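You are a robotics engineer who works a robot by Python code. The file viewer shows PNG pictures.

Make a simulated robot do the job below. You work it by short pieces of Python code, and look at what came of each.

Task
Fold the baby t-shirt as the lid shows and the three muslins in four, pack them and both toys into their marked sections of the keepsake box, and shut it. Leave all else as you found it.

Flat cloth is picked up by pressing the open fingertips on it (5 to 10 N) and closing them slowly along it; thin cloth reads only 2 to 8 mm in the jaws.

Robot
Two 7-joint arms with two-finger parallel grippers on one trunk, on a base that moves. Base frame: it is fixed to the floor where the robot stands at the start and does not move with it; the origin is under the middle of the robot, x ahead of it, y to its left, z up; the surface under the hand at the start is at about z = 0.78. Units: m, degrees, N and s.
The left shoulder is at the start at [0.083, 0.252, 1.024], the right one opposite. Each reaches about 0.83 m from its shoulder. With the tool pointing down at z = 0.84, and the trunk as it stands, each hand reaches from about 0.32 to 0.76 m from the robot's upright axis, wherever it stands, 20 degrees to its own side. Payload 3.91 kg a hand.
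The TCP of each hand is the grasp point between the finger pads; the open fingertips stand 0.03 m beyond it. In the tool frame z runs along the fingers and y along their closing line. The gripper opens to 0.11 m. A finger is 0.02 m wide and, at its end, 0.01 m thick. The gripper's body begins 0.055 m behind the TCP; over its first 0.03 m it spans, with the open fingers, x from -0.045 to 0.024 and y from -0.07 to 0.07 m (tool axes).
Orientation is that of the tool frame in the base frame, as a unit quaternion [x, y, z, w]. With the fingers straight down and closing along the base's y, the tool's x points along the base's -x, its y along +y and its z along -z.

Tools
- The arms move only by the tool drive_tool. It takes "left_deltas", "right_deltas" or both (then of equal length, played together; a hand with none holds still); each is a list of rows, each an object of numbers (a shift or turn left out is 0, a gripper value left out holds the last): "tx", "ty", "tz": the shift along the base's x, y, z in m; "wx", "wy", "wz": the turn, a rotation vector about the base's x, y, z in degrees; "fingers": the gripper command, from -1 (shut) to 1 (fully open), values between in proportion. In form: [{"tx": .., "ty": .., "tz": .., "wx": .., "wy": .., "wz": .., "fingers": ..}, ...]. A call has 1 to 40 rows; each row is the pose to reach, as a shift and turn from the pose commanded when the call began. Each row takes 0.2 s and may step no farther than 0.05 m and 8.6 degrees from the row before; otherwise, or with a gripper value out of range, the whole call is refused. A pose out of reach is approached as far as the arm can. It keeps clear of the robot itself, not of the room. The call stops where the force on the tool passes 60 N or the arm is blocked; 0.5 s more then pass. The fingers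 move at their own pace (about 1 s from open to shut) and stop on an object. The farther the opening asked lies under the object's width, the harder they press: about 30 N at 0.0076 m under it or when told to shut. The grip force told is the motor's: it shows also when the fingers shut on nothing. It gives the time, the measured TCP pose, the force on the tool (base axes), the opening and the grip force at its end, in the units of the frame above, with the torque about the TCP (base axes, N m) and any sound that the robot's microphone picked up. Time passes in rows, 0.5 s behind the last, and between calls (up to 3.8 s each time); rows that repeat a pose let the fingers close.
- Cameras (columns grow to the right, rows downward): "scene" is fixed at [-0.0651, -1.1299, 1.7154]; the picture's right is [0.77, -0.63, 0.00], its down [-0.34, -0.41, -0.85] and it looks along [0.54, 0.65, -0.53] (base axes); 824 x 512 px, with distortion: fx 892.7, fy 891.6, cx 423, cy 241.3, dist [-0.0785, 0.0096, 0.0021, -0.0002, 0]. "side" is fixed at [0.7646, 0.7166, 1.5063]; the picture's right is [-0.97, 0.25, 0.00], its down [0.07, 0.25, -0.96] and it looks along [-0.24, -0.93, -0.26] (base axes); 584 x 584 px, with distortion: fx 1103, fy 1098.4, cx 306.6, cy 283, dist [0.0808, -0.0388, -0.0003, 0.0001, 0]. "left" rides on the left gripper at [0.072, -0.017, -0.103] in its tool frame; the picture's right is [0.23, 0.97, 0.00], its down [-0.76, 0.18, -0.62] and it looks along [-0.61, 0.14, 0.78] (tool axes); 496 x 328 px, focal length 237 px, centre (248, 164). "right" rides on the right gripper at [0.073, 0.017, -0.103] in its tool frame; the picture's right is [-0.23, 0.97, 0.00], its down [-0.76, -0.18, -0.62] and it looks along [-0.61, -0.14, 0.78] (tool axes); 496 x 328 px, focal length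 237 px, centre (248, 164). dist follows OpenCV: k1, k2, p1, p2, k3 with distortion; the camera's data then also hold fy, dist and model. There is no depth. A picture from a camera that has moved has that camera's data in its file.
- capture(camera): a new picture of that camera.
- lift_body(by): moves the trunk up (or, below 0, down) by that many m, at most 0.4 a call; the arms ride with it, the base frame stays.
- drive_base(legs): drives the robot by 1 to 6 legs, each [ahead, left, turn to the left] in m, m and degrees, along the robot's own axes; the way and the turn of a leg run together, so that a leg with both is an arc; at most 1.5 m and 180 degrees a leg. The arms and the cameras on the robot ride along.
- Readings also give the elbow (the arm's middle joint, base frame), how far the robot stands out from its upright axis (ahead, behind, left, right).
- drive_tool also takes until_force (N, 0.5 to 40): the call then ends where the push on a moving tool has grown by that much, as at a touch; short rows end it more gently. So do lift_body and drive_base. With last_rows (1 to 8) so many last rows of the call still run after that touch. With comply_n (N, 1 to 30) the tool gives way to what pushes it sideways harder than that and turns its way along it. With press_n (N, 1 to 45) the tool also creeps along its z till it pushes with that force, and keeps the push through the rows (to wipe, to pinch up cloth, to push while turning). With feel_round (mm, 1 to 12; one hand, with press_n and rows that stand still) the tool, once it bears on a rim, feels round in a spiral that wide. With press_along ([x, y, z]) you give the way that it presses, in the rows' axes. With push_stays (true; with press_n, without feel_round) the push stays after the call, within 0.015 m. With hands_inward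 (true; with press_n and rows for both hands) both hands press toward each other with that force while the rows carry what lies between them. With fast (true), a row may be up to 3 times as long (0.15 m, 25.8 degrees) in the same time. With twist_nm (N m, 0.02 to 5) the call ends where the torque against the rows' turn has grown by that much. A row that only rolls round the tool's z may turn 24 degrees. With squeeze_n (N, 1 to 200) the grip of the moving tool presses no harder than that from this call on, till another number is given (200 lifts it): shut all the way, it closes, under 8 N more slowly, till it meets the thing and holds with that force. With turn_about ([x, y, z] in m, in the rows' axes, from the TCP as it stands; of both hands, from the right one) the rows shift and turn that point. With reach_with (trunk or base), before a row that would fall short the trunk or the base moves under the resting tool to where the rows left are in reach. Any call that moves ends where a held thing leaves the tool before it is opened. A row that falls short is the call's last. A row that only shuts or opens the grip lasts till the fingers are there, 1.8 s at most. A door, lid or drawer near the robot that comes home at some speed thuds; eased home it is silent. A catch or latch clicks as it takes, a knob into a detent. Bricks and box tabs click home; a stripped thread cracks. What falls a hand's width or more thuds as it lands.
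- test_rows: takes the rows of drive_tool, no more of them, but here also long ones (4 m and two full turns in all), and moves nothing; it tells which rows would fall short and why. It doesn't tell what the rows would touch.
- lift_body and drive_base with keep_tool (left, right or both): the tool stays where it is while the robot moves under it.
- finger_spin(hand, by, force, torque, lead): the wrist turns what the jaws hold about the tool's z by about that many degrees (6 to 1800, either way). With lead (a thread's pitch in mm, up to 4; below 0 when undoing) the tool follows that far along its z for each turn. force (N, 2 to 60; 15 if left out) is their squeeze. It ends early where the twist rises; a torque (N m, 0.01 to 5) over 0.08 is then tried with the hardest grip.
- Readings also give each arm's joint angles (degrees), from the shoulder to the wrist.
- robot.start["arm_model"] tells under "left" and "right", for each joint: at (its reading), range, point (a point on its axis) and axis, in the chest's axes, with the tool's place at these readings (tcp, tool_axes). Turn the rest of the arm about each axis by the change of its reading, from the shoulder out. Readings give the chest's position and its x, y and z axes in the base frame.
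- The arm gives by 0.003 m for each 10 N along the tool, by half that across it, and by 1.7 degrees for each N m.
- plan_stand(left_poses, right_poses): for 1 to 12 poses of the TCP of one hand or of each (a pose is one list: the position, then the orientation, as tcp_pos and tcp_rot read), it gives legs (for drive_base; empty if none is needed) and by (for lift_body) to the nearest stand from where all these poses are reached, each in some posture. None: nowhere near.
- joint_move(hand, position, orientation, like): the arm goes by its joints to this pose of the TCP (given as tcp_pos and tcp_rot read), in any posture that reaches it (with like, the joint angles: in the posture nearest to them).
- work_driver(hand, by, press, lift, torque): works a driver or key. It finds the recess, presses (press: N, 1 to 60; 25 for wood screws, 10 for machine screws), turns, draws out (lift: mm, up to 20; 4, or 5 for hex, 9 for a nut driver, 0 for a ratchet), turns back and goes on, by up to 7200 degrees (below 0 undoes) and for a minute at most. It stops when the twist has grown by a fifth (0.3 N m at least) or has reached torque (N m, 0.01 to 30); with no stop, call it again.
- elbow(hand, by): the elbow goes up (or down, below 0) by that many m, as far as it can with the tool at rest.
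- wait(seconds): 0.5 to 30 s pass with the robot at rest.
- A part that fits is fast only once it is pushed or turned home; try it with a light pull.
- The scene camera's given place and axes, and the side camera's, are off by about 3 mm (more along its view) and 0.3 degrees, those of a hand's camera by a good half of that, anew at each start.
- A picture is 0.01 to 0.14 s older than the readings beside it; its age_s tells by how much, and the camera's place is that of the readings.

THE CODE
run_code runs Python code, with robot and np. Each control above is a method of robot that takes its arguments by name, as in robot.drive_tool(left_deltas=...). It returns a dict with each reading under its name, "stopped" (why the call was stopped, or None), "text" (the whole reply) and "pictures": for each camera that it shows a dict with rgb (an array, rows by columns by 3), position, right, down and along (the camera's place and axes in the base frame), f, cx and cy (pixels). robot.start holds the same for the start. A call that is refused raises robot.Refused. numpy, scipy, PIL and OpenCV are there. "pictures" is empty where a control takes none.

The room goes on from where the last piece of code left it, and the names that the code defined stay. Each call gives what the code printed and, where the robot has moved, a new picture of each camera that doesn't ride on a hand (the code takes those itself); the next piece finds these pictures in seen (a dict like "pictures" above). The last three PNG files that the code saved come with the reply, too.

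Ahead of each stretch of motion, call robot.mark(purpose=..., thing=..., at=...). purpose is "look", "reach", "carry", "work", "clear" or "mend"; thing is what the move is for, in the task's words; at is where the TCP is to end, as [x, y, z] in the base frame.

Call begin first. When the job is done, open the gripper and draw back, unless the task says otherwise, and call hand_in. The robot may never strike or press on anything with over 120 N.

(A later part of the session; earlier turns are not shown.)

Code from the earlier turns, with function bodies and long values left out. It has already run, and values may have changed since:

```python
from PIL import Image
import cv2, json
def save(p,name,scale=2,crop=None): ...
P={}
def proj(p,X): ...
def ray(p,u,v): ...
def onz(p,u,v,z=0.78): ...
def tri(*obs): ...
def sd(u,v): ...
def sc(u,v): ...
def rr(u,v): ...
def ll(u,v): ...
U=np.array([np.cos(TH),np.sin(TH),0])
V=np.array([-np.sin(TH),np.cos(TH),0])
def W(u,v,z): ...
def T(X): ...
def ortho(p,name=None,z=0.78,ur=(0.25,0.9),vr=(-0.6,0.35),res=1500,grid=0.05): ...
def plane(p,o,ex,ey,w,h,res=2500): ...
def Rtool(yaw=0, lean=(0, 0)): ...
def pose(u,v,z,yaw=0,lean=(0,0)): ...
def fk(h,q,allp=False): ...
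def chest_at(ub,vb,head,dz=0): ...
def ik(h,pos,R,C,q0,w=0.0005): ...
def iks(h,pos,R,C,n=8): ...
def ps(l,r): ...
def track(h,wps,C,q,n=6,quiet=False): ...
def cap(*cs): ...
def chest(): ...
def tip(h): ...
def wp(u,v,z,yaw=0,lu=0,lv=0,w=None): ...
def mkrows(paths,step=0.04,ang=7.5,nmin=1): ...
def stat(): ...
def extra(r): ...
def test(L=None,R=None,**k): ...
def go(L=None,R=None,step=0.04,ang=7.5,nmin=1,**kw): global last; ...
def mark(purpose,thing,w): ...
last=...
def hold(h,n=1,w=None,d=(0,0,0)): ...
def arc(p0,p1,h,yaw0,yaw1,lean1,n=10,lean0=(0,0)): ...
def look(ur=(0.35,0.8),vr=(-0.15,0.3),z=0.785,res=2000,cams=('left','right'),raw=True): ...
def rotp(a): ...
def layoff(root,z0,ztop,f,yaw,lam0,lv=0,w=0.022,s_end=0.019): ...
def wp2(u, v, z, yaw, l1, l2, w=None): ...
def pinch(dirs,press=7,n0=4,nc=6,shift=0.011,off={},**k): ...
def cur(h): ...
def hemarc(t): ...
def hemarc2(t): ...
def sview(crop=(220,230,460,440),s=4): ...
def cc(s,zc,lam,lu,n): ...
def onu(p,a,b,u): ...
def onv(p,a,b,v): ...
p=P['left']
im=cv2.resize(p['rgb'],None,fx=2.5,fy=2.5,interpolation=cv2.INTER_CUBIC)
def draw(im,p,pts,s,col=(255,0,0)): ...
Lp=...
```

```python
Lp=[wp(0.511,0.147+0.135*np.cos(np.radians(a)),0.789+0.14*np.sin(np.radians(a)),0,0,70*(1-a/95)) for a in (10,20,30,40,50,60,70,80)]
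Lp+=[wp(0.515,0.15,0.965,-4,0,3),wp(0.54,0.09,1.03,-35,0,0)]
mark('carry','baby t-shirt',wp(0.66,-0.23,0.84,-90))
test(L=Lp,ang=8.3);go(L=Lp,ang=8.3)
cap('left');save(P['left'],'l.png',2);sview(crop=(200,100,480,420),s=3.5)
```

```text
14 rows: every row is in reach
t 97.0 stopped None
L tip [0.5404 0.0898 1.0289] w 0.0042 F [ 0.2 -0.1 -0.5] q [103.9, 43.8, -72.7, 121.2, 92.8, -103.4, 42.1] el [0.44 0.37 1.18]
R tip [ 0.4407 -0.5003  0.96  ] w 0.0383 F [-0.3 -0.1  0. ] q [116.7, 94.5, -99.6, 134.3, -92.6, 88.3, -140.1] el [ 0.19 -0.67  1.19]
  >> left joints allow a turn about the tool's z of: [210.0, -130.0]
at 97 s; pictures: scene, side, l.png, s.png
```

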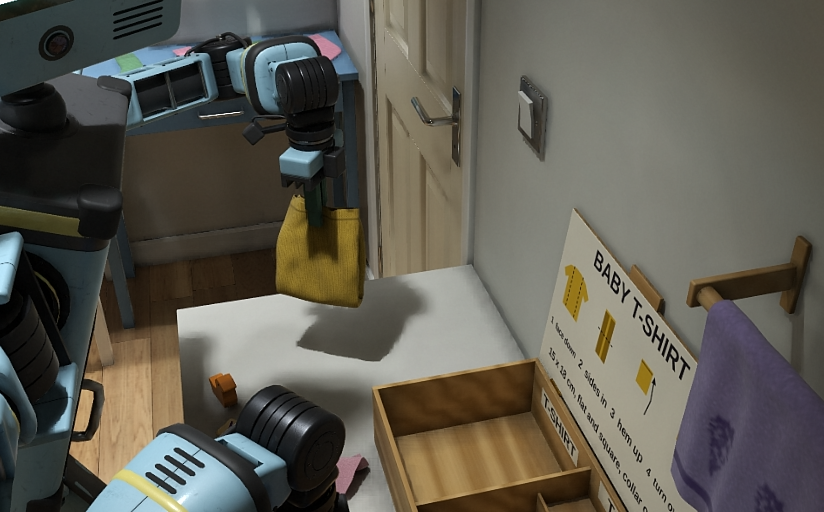

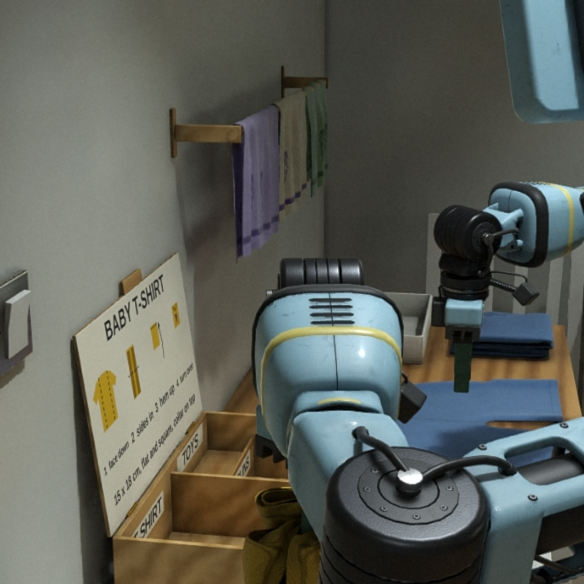

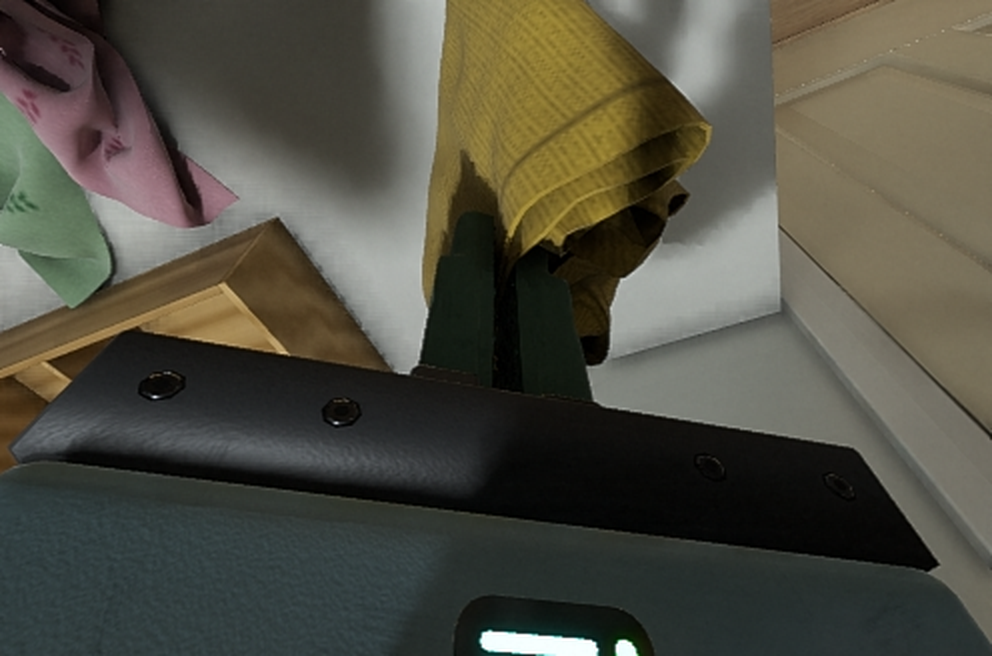

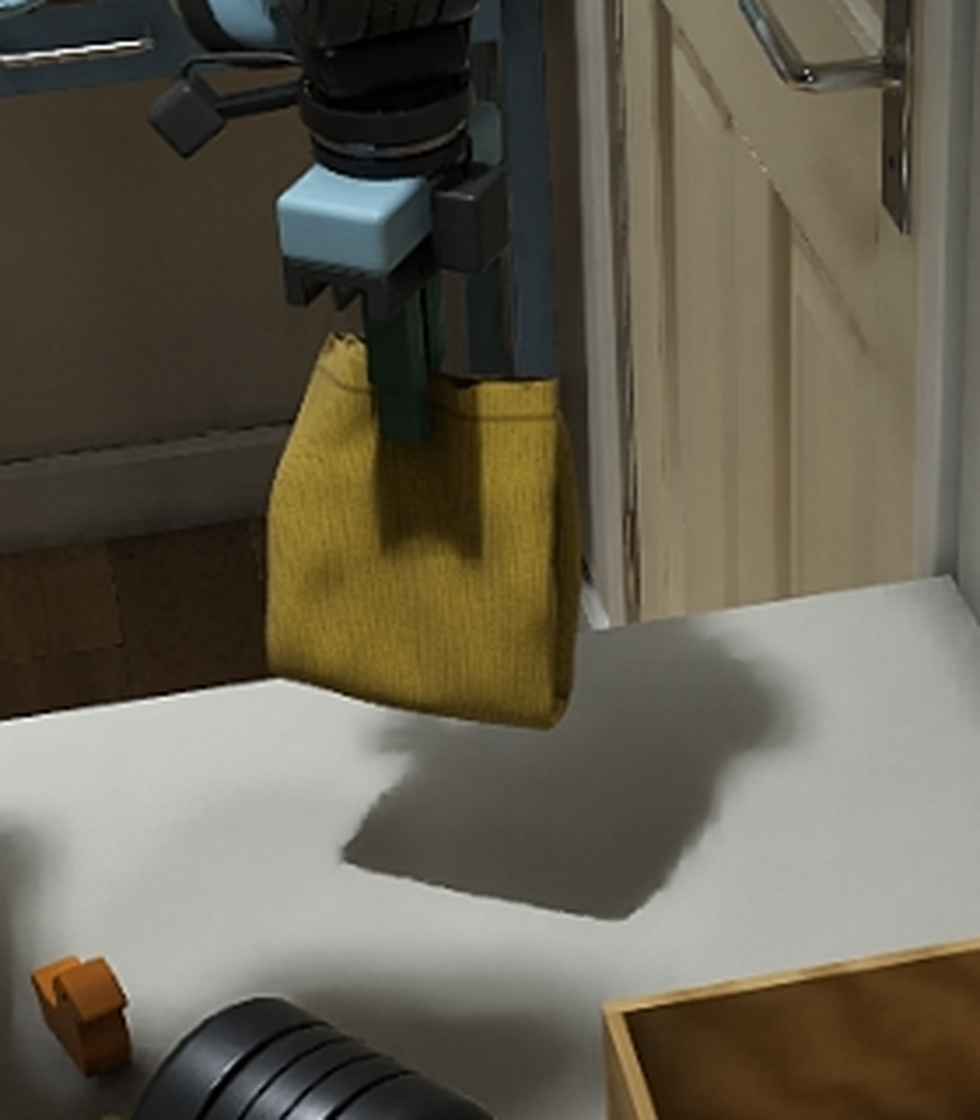

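```python
Lp=[wp(0.62,-0.05,1.05,-68,-8,0),wp(0.70,-0.19,1.045,-88,-18,0),wp(0.745,-0.228,0.99,-90,-26,0)]
L2=[wp(0.762,-0.228,0.94,-90,-28,0),wp(0.72,-0.228,0.905,-90,-28,0),wp(0.657,-0.228,0.84,-90,-25,0)]
test(L=Lp+L2,step=0.035)
track('left',[(0.62,-0.05,1.08,-68,(-8,0)),(0.732,-0.228,1.017,-90,(-26,0)),(0.748,-0.228,0.966,-90,(-28,0))],chest(),np.array(last['left_joint angles']))
```

```text
20 rows: left hand would fall short: row 14, 15 (row 14: the arm would meet the robot's body; short by 0.017 m and 1.0 degrees; another posture of the arm reaches the last pose; with reach_with the robot looks for a place from which the rows are in reach)
left (0.62, -0.05, 1.08, -68, (-8, 0)) [124.  19. -95.  97.  96. -86.  10.] err 0.000 elbow [0.5  0.24 1.27]
left (0.732, -0.228, 1.017, -90, (-26, 0)) [109. -17. -89.  49.  65. -79. -22.] err 0.000 elbow [0.49 0.04 1.19]
left (0.748, -0.228, 0.966, -90, (-28, 0)) [102. -19. -87.  42.  55. -75. -25.] err 0.000 elbow [0.49 0.03 1.15]
at 100 s; pictures: scene, side
```

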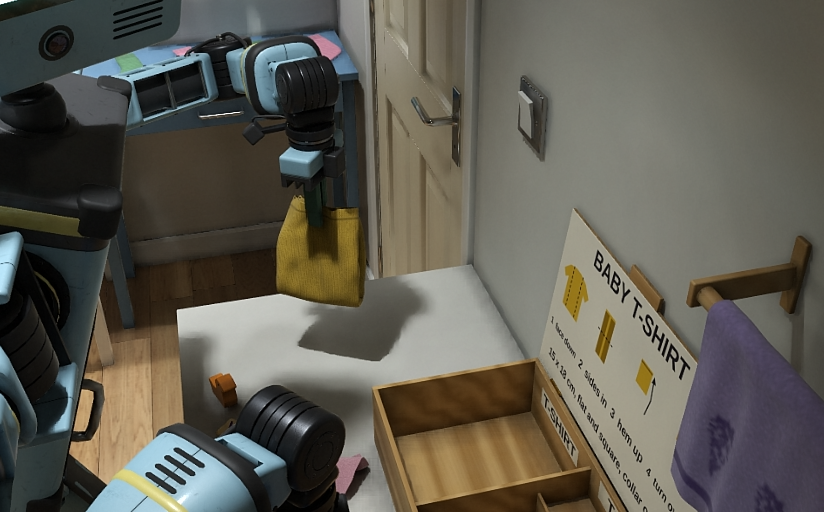

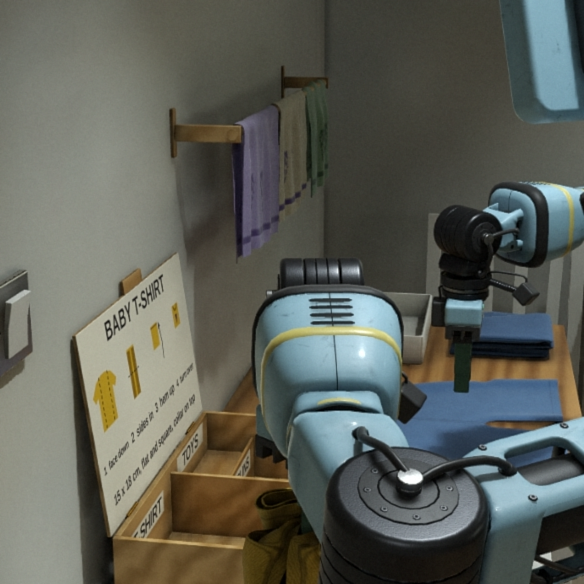

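```python
for u1,l1,lv in [(0.745,-30,0),(0.75,-36,0),(0.755,-32,5),(0.74,-34,3)]:
    Lp=[wp(0.62,-0.05,1.05,-68,-8,0),wp(0.69,-0.19,1.045,-88,-20,lv),wp(u1-0.012,-0.226,0.99,-90,l1,lv)]
    L2=[wp(u1,-0.226,0.935,-90,l1,lv),wp(0.715,-0.226,0.90,-90,-29,lv),wp(0.657,-0.226,0.84,-90,-25,0)]
    test(L=Lp+L2,step=0.035)
```

```text
20 rows: every row is in reach
20 rows: every row is in reach
20 rows: every row is in reach
20 rows: every row is in reach
at 100 s; pictures: scene, side
```

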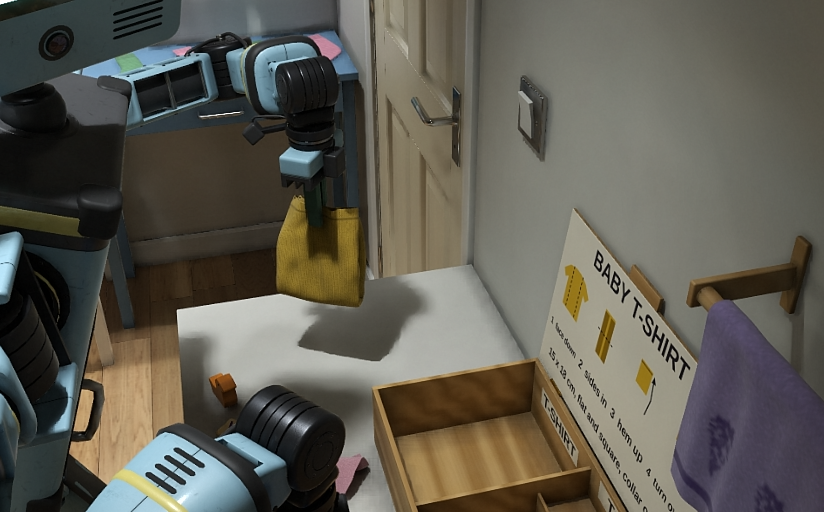

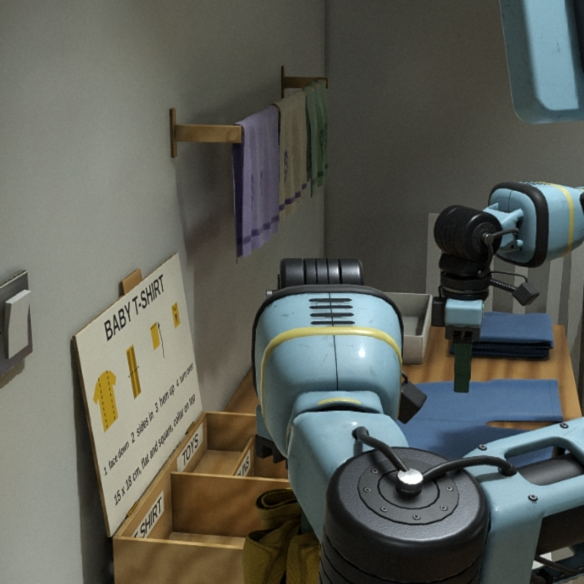

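```python
Lp=[wp(0.62,-0.05,1.055,-68,-8,0),wp(0.69,-0.18,1.052,-86,-20,0),wp(0.715,-0.226,1.035,-90,-27,0),wp(0.745,-0.228,0.965,-90,-35,0)]
test(L=Lp,step=0.033);go(L=Lp,step=0.033)
cap('left','right');save(P['left'],'l.png',2);save(P['right'],'r.png',2);sview(crop=(330,250,630,512),s=3.5)
```

```text
15 rows: every row is in reach
t 103.2 stopped None
L tip [ 0.7447 -0.228   0.9657] w 0.004 F [ 0.2 -0.1 -0.4] q [107.5, -14.0, -95.5, 58.4, 56.1, -75.7, -11.1] el [0.5  0.05 1.18]
R tip [ 0.4409 -0.5001  0.9606] w 0.0383 F [-0.  -0.4  0.2] q [117.0, 94.6, -99.4, 134.4, -92.4, 88.5, -140.1] el [ 0.19 -0.67  1.19]
  >> left joints allow a turn about the tool's z of: [140.0, -200.0]
at 104 s; pictures: scene, side, l.png, r.png, s.png
```

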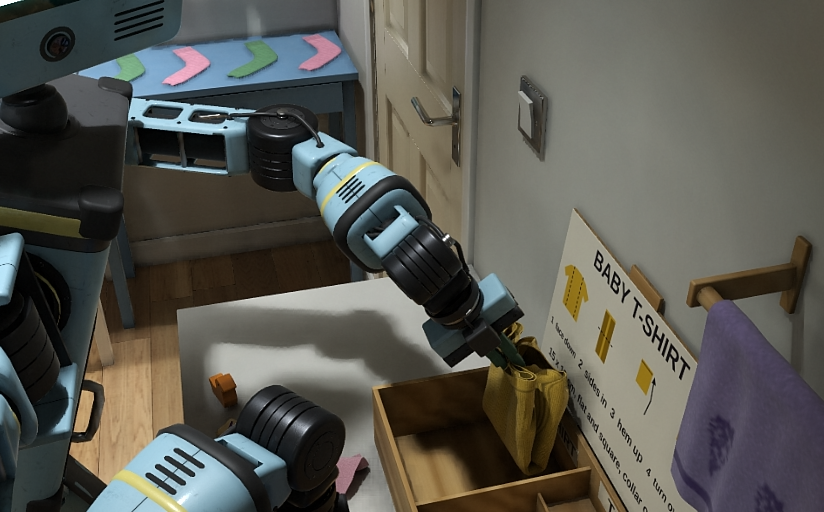

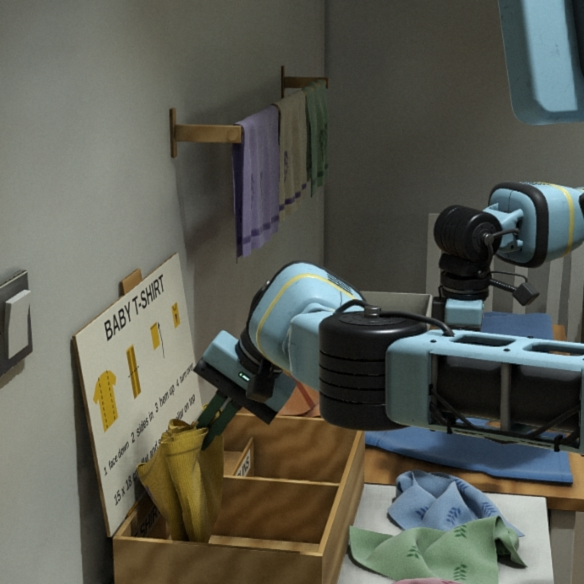

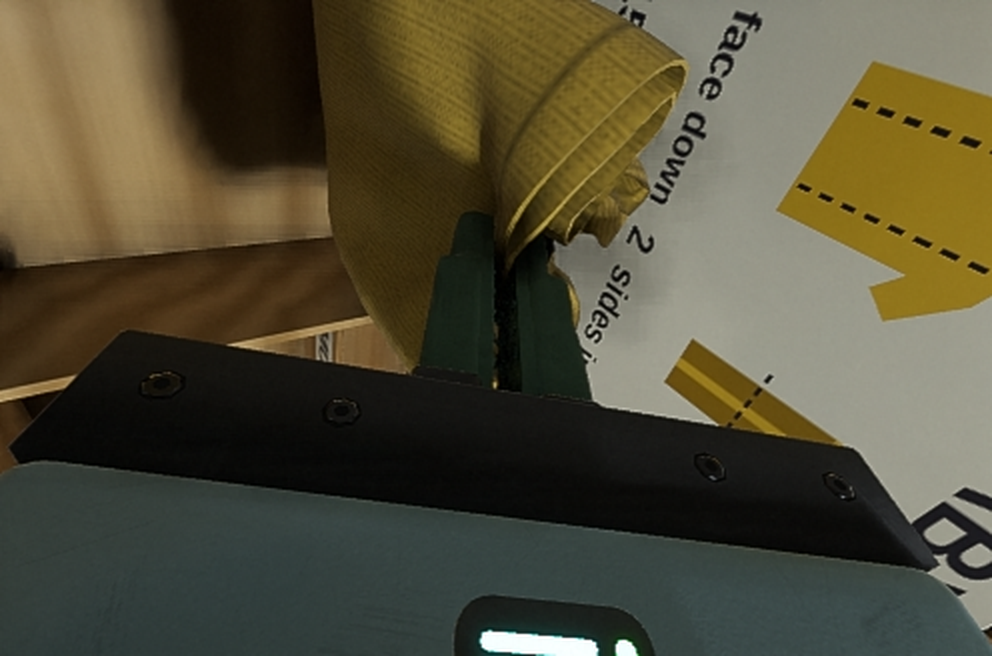

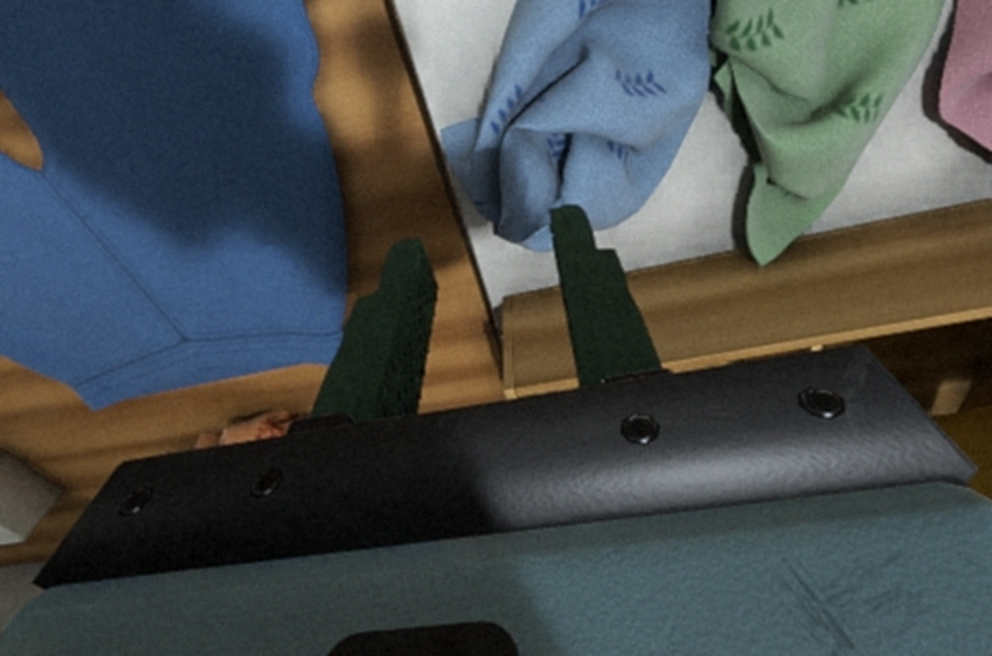

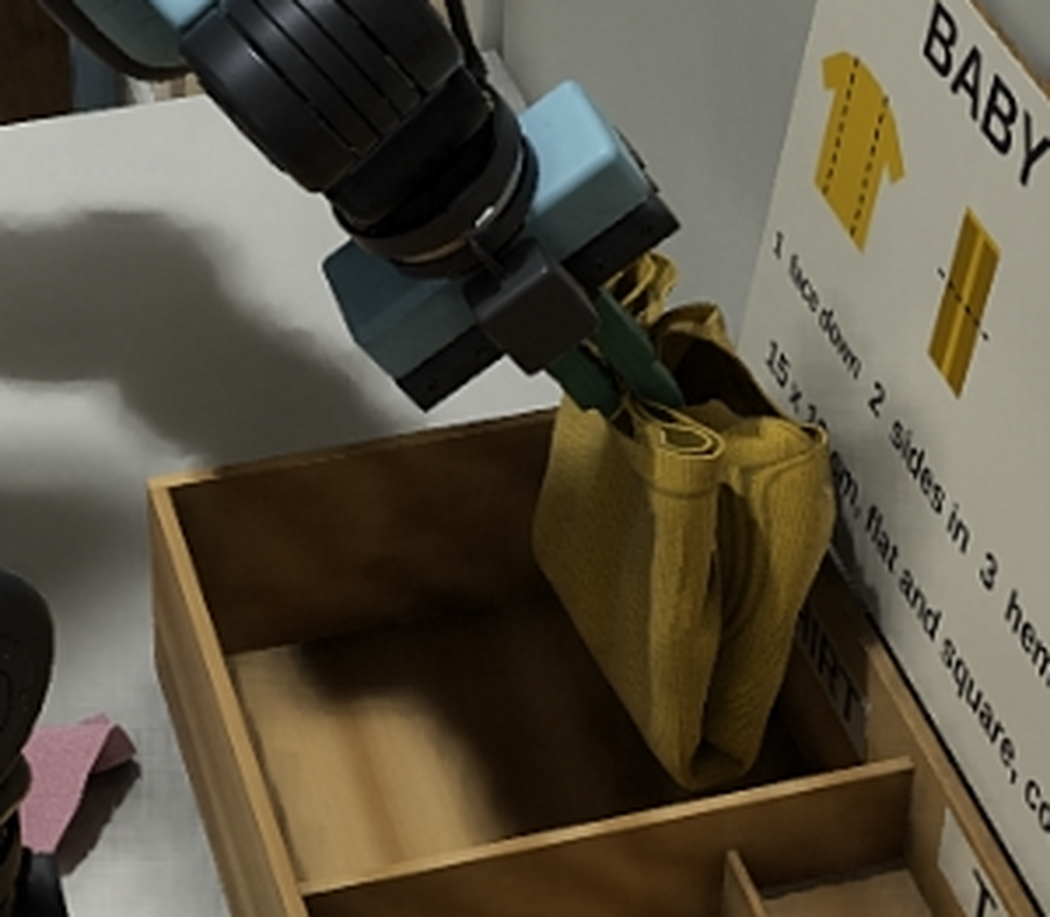

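```python
p=P['scene']
for v in (-0.29,-0.30,-0.31): print(onv(p,330+718/3.5,250+778/3.5,v))
for v in (-0.15,-0.16): print(onv(p,330+540/3.5,250+560/3.5,v))
print('box floor corner',T(onz(p,330+228/3.5,250+655/3.5,0.787)))
print('tip',proj(p,W(*tip('L'))),(330+650/3.5,250+420/3.5))
```

```text
[ 0.7642 -0.29    0.8356]
[ 0.7597 -0.3     0.8471]
[ 0.7551 -0.31    0.8587]
[ 0.7388 -0.15    0.8256]
[ 0.7352 -0.16    0.8355]
box floor corner [ 0.6104951  -0.13328255  0.787     ]
tip [511.13582858 368.9952408 ] (515.7142857142858, 370.0)
at 104 s; pictures: none, as the robot has not moved
```

```python
Lp=[dict(wp(0.756,-0.228,0.935,-90,-39,0),n=2),wp(0.745,-0.228,0.921,-90,-38,0),dict(wp(0.712,-0.228,0.913,-90,-35,0),n=2),dict(wp(0.675,-0.228,0.893,-90,-32,0),n=2),dict(wp(0.651,-0.228,0.868,-90,-28,0),n=2),dict(wp(0.648,-0.228,0.851,-90,-26,0),n=2),dict(wp(0.654,-0.228,0.841,-90,-24,0),n=2)]
test(L=Lp);go(L=Lp)
cap('left');save(P['left'],'l.png',2);sview(crop=(330,250,630,512),s=3.5)
```

```text
13 rows: every row is in reach
t 107.2 stopped None
L tip [ 0.6537 -0.2275  0.8407] w 0.004 F [ 0.3 -0.2  0. ] q [95.4, -12.2, -99.9, 66.9, 54.5, -76.1, -2.8] el [0.49 0.06 1.11]
R tip [ 0.4408 -0.5001  0.9604] w 0.0383 F [-0.1 -0.   0.2] q [116.8, 94.5, -99.5, 134.4, -92.5, 88.4, -140.1] el [ 0.19 -0.67  1.19]
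  >> left joints allow a turn about the tool's z of: [170.0, -200.0]
at 108 s; pictures: scene, side, l.png, s.png
```

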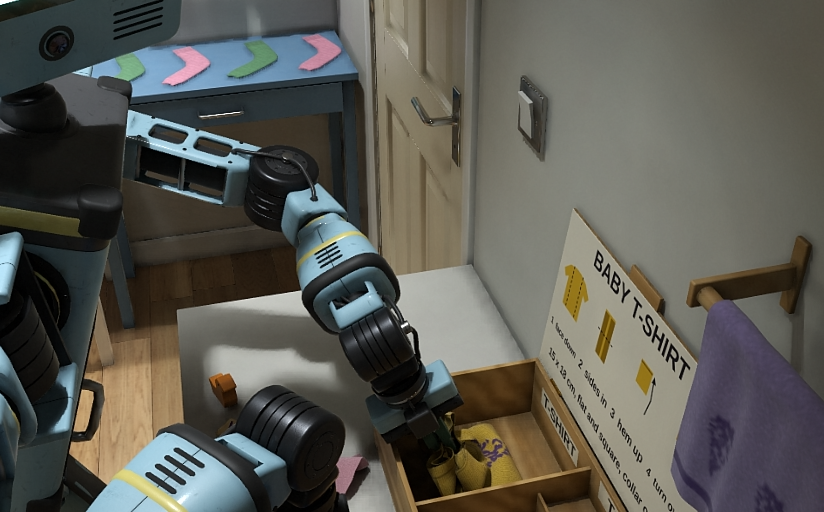

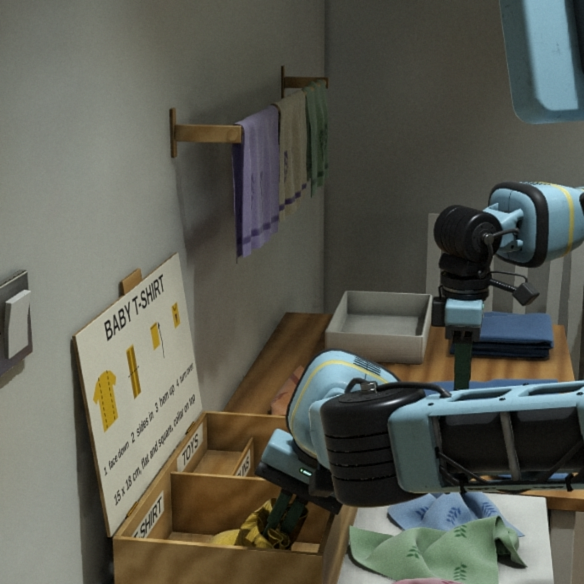

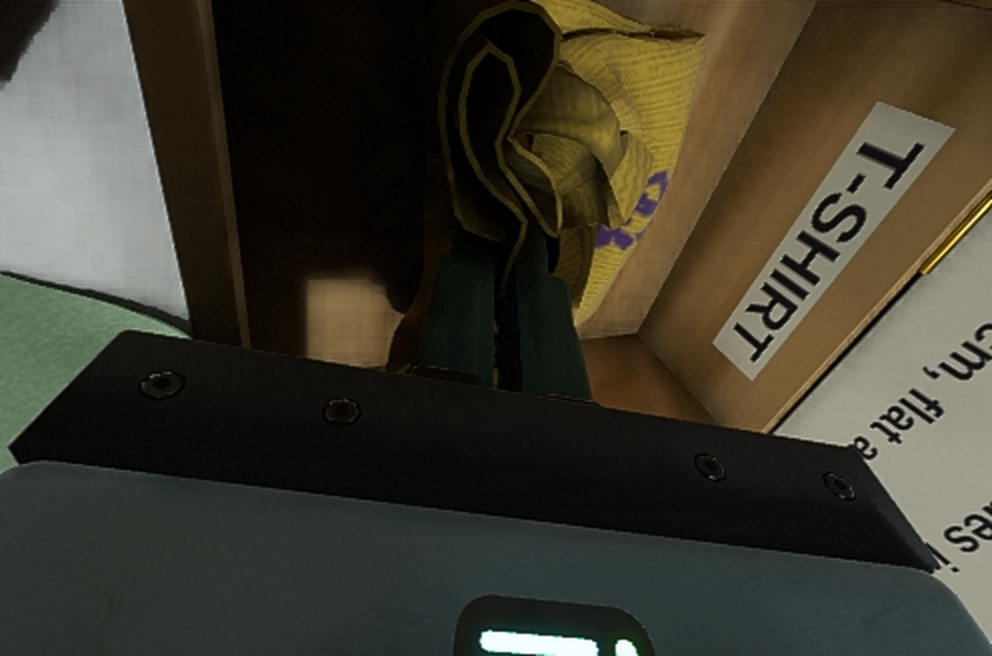

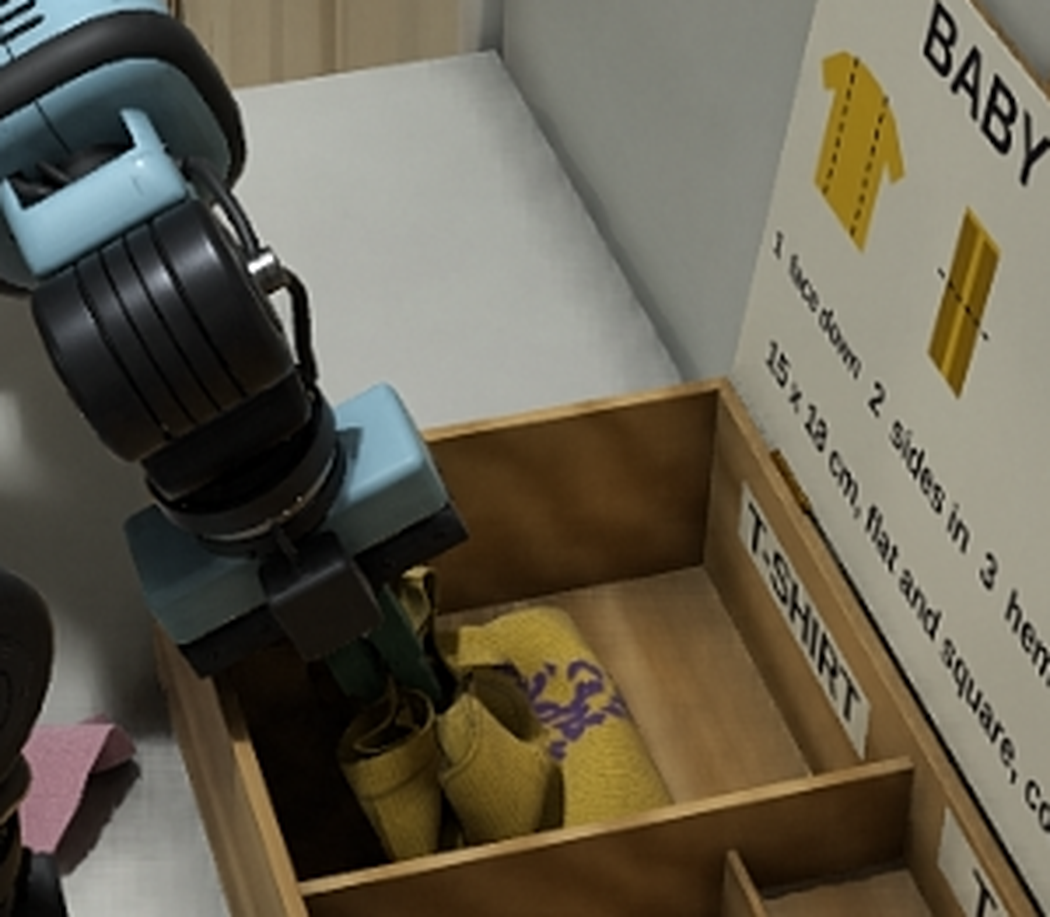

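```python
mark('mend','baby t-shirt',wp(0.745,-0.228,0.885,-90,-32))
Lp=[dict(wp(0.668,-0.228,0.875,-90,-28,0),n=2),dict(wp(0.70,-0.228,0.898,-90,-32,0),n=2),dict(wp(0.738,-0.228,0.898,-90,-36,0),n=2),dict(wp(0.742,-0.228,0.885,-90,-37,0),n=1)]
test(L=Lp);go(L=Lp)
cap('left');save(P['left'],'l.png',2);sview(crop=(330,250,630,512),s=3.5)
```

```text
7 rows: every row is in reach
t 109.4 stopped None
L tip [ 0.7422 -0.2282  0.8855] w 0.004 F [ 0.3 -0.1  0.3] q [99.1, -15.2, -101.0, 55.5, 47.7, -69.4, -6.3] el [0.49 0.05 1.13]
R tip [ 0.4408 -0.5001  0.9604] w 0.0383 F [ 0.  -0.1  0.2] q [116.7, 94.5, -99.6, 134.3, -92.6, 88.3, -140.1] el [ 0.19 -0.67  1.19]
  >> left joints allow a turn about the tool's z of: [80.0, -190.0]
at 110 s; pictures: scene, side, l.png, s.png
```

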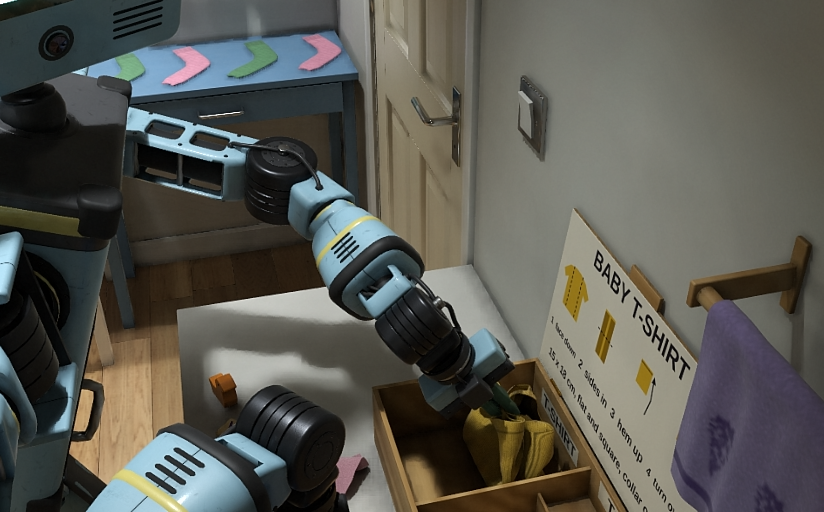

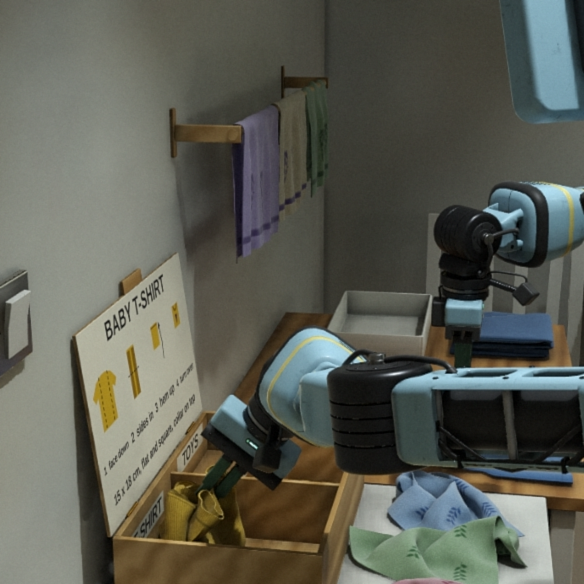

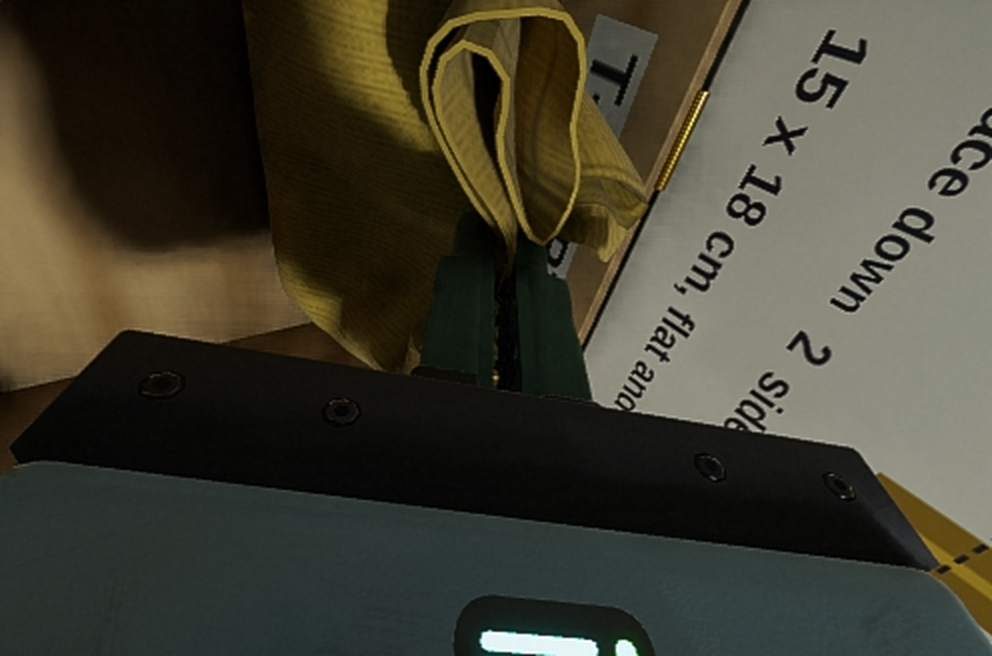

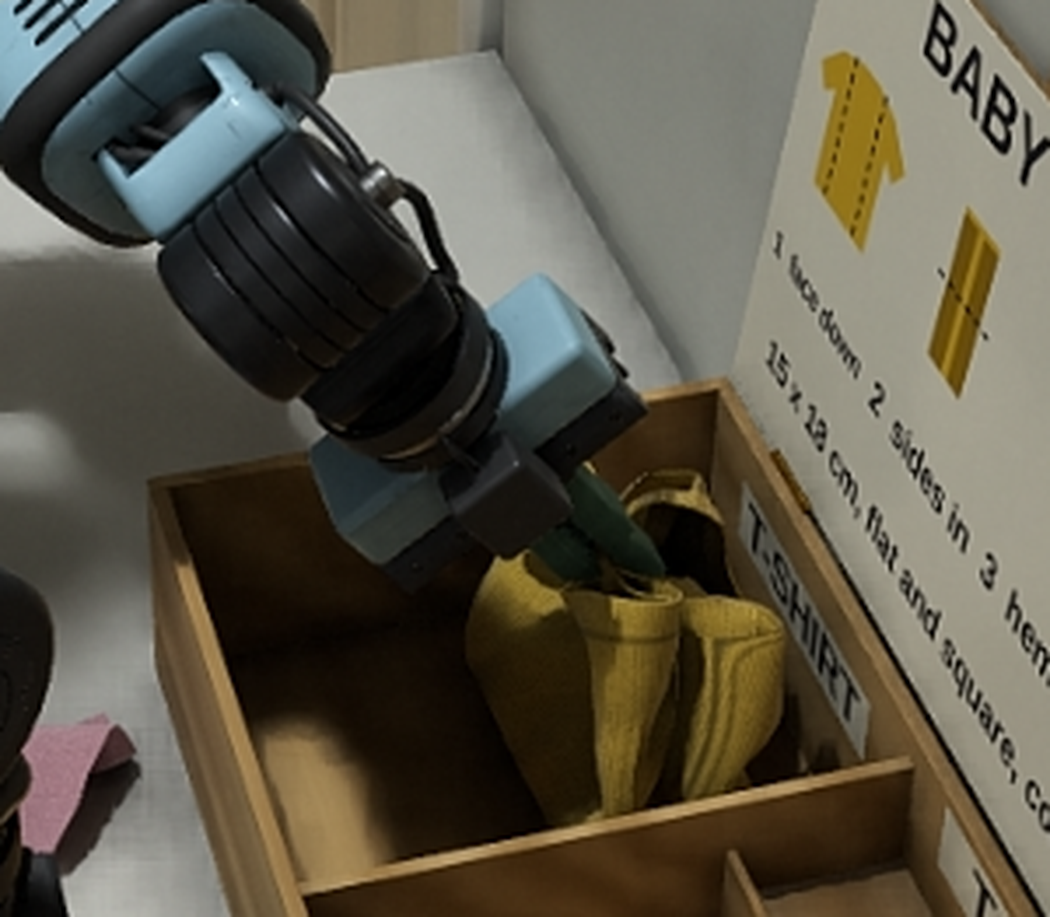

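```python
for u1,l1 in [(0.78,-44),(0.775,-42),(0.765,-40)]:
    Lp=[dict(wp(0.748,-0.228,0.935,-90,-38,0),n=2),dict(wp(u1,-0.228,0.945,-90,l1,0),n=2)]
    test(L=Lp+[wp(u1,-0.228,0.915,-90,l1,0)])
Lp=[dict(wp(0.748,-0.228,0.935,-90,-38,0),n=3),dict(wp(0.772,-0.228,0.945,-90,-43,0),n=2)]
go(L=Lp)
cap('left');save(P['left'],'l.png',2);sview(crop=(330,250,630,512),s=3.5)
```

```text
5 rows: every row is in reach
5 rows: every row is in reach
5 rows: every row is in reach
t 111.2 stopped None
L tip [ 0.7716 -0.2286  0.9453] w 0.004 F [ 0.5 -0.1 -0.1] q [104.6, -15.2, -99.9, 55.3, 46.9, -69.8, -6.8] el [0.5  0.05 1.16]
R tip [ 0.4409 -0.5002  0.9604] w 0.0383 F [ 0.  -0.3  0.5] q [116.8, 94.5, -99.5, 134.4, -92.5, 88.4, -140.1] el [ 0.19 -0.67  1.19]
  >> left joints allow a turn about the tool's z of: [70.0, -190.0]
at 112 s; pictures: scene, side, l.png, s.png
```

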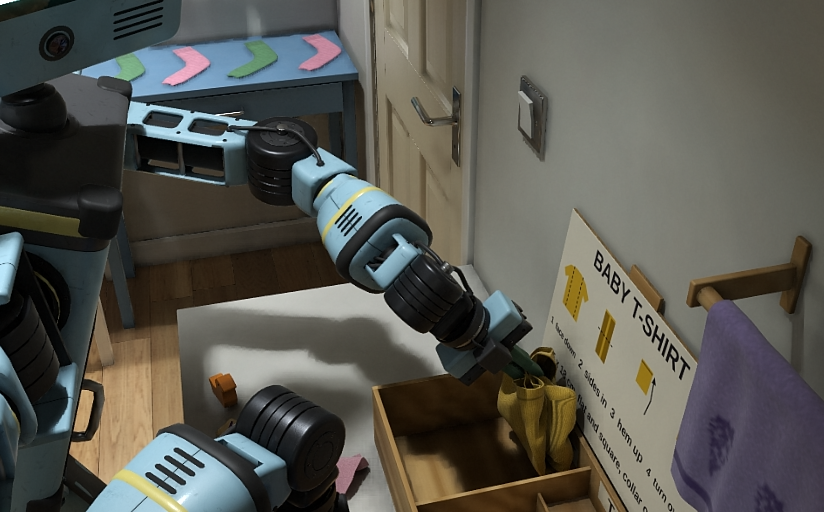

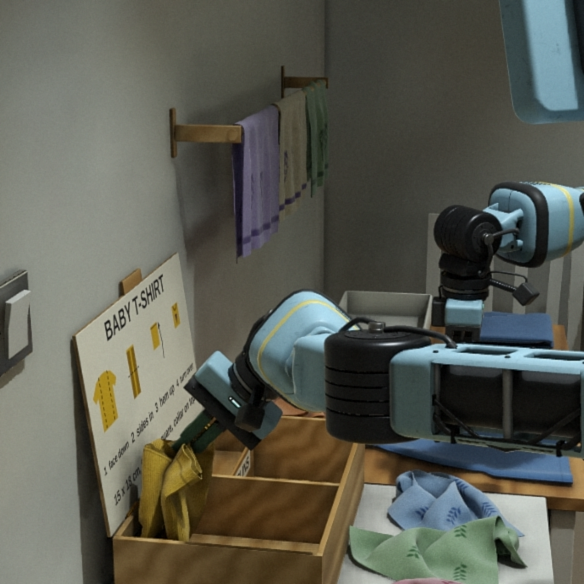

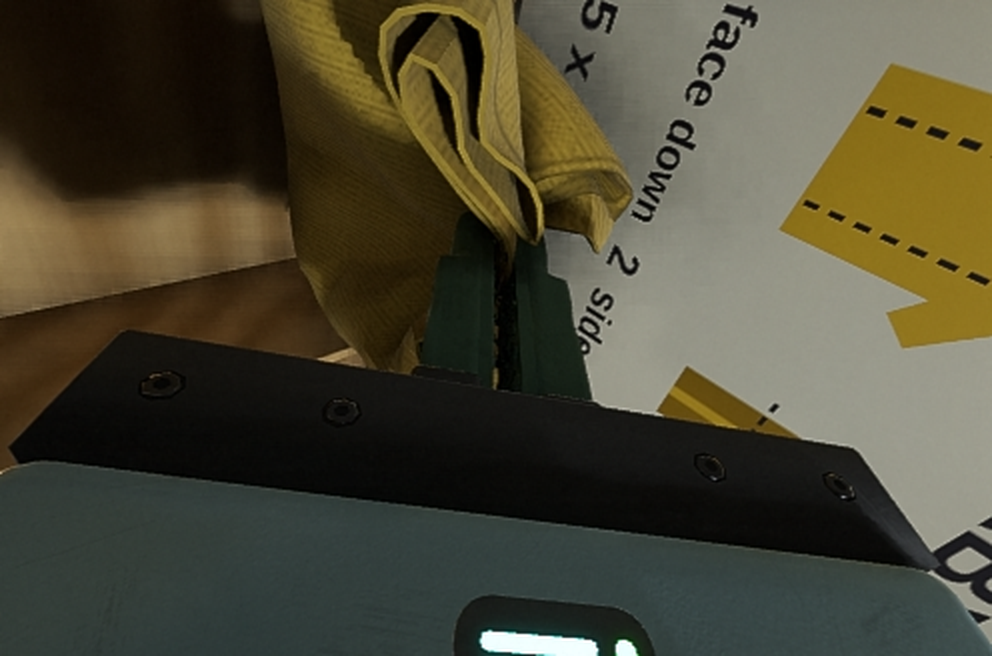

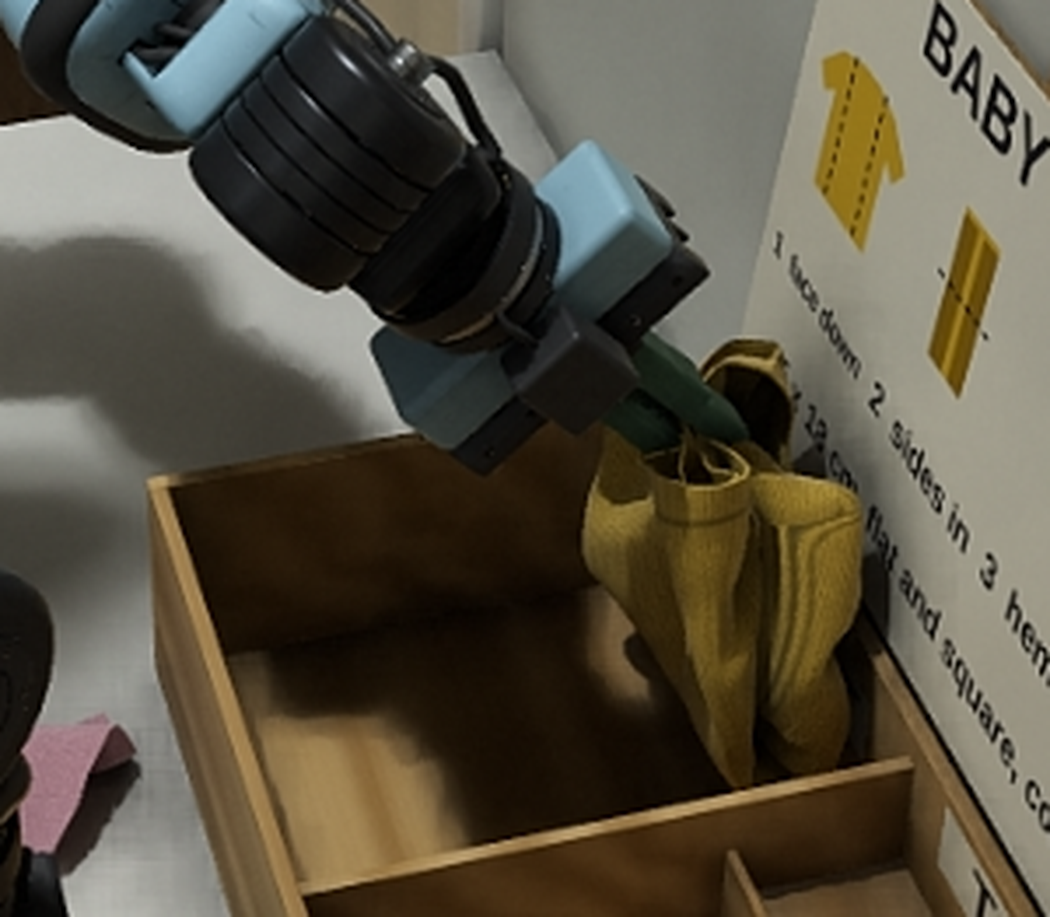

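```python
mark('carry','baby t-shirt',wp(0.668,-0.228,0.846,-90,-22))
Lp=[dict(wp(0.768,-0.228,0.912,-90,-41,0),n=3),dict(wp(0.745,-0.228,0.893,-90,-36,0),n=2),dict(wp(0.715,-0.228,0.875,-90,-31,0),n=2),dict(wp(0.688,-0.228,0.857,-90,-26,0),n=2),dict(wp(0.668,-0.228,0.845,-90,-21,0),n=2)]
go(L=Lp)
cap('left');save(P['left'],'l.png',2);sview(crop=(330,250,630,512),s=3.5)
```

```text
t 114.3 stopped None
L tip [ 0.6679 -0.2278  0.8445] w 0.004 F [ 0.4 -0.1 -0.1] q [95.2, -13.5, -97.4, 60.7, 57.8, -75.7, -9.2] el [0.49 0.06 1.11]
R tip [ 0.4408 -0.5003  0.9603] w 0.0383 F [ 0.2 -0.1  0.1] q [116.8, 94.5, -99.6, 134.3, -92.5, 88.3, -140.1] el [ 0.19 -0.67  1.19]
  >> left joints allow a turn about the tool's z of: [160.0, -200.0]
at 115 s; pictures: scene, side, l.png, s.png
```

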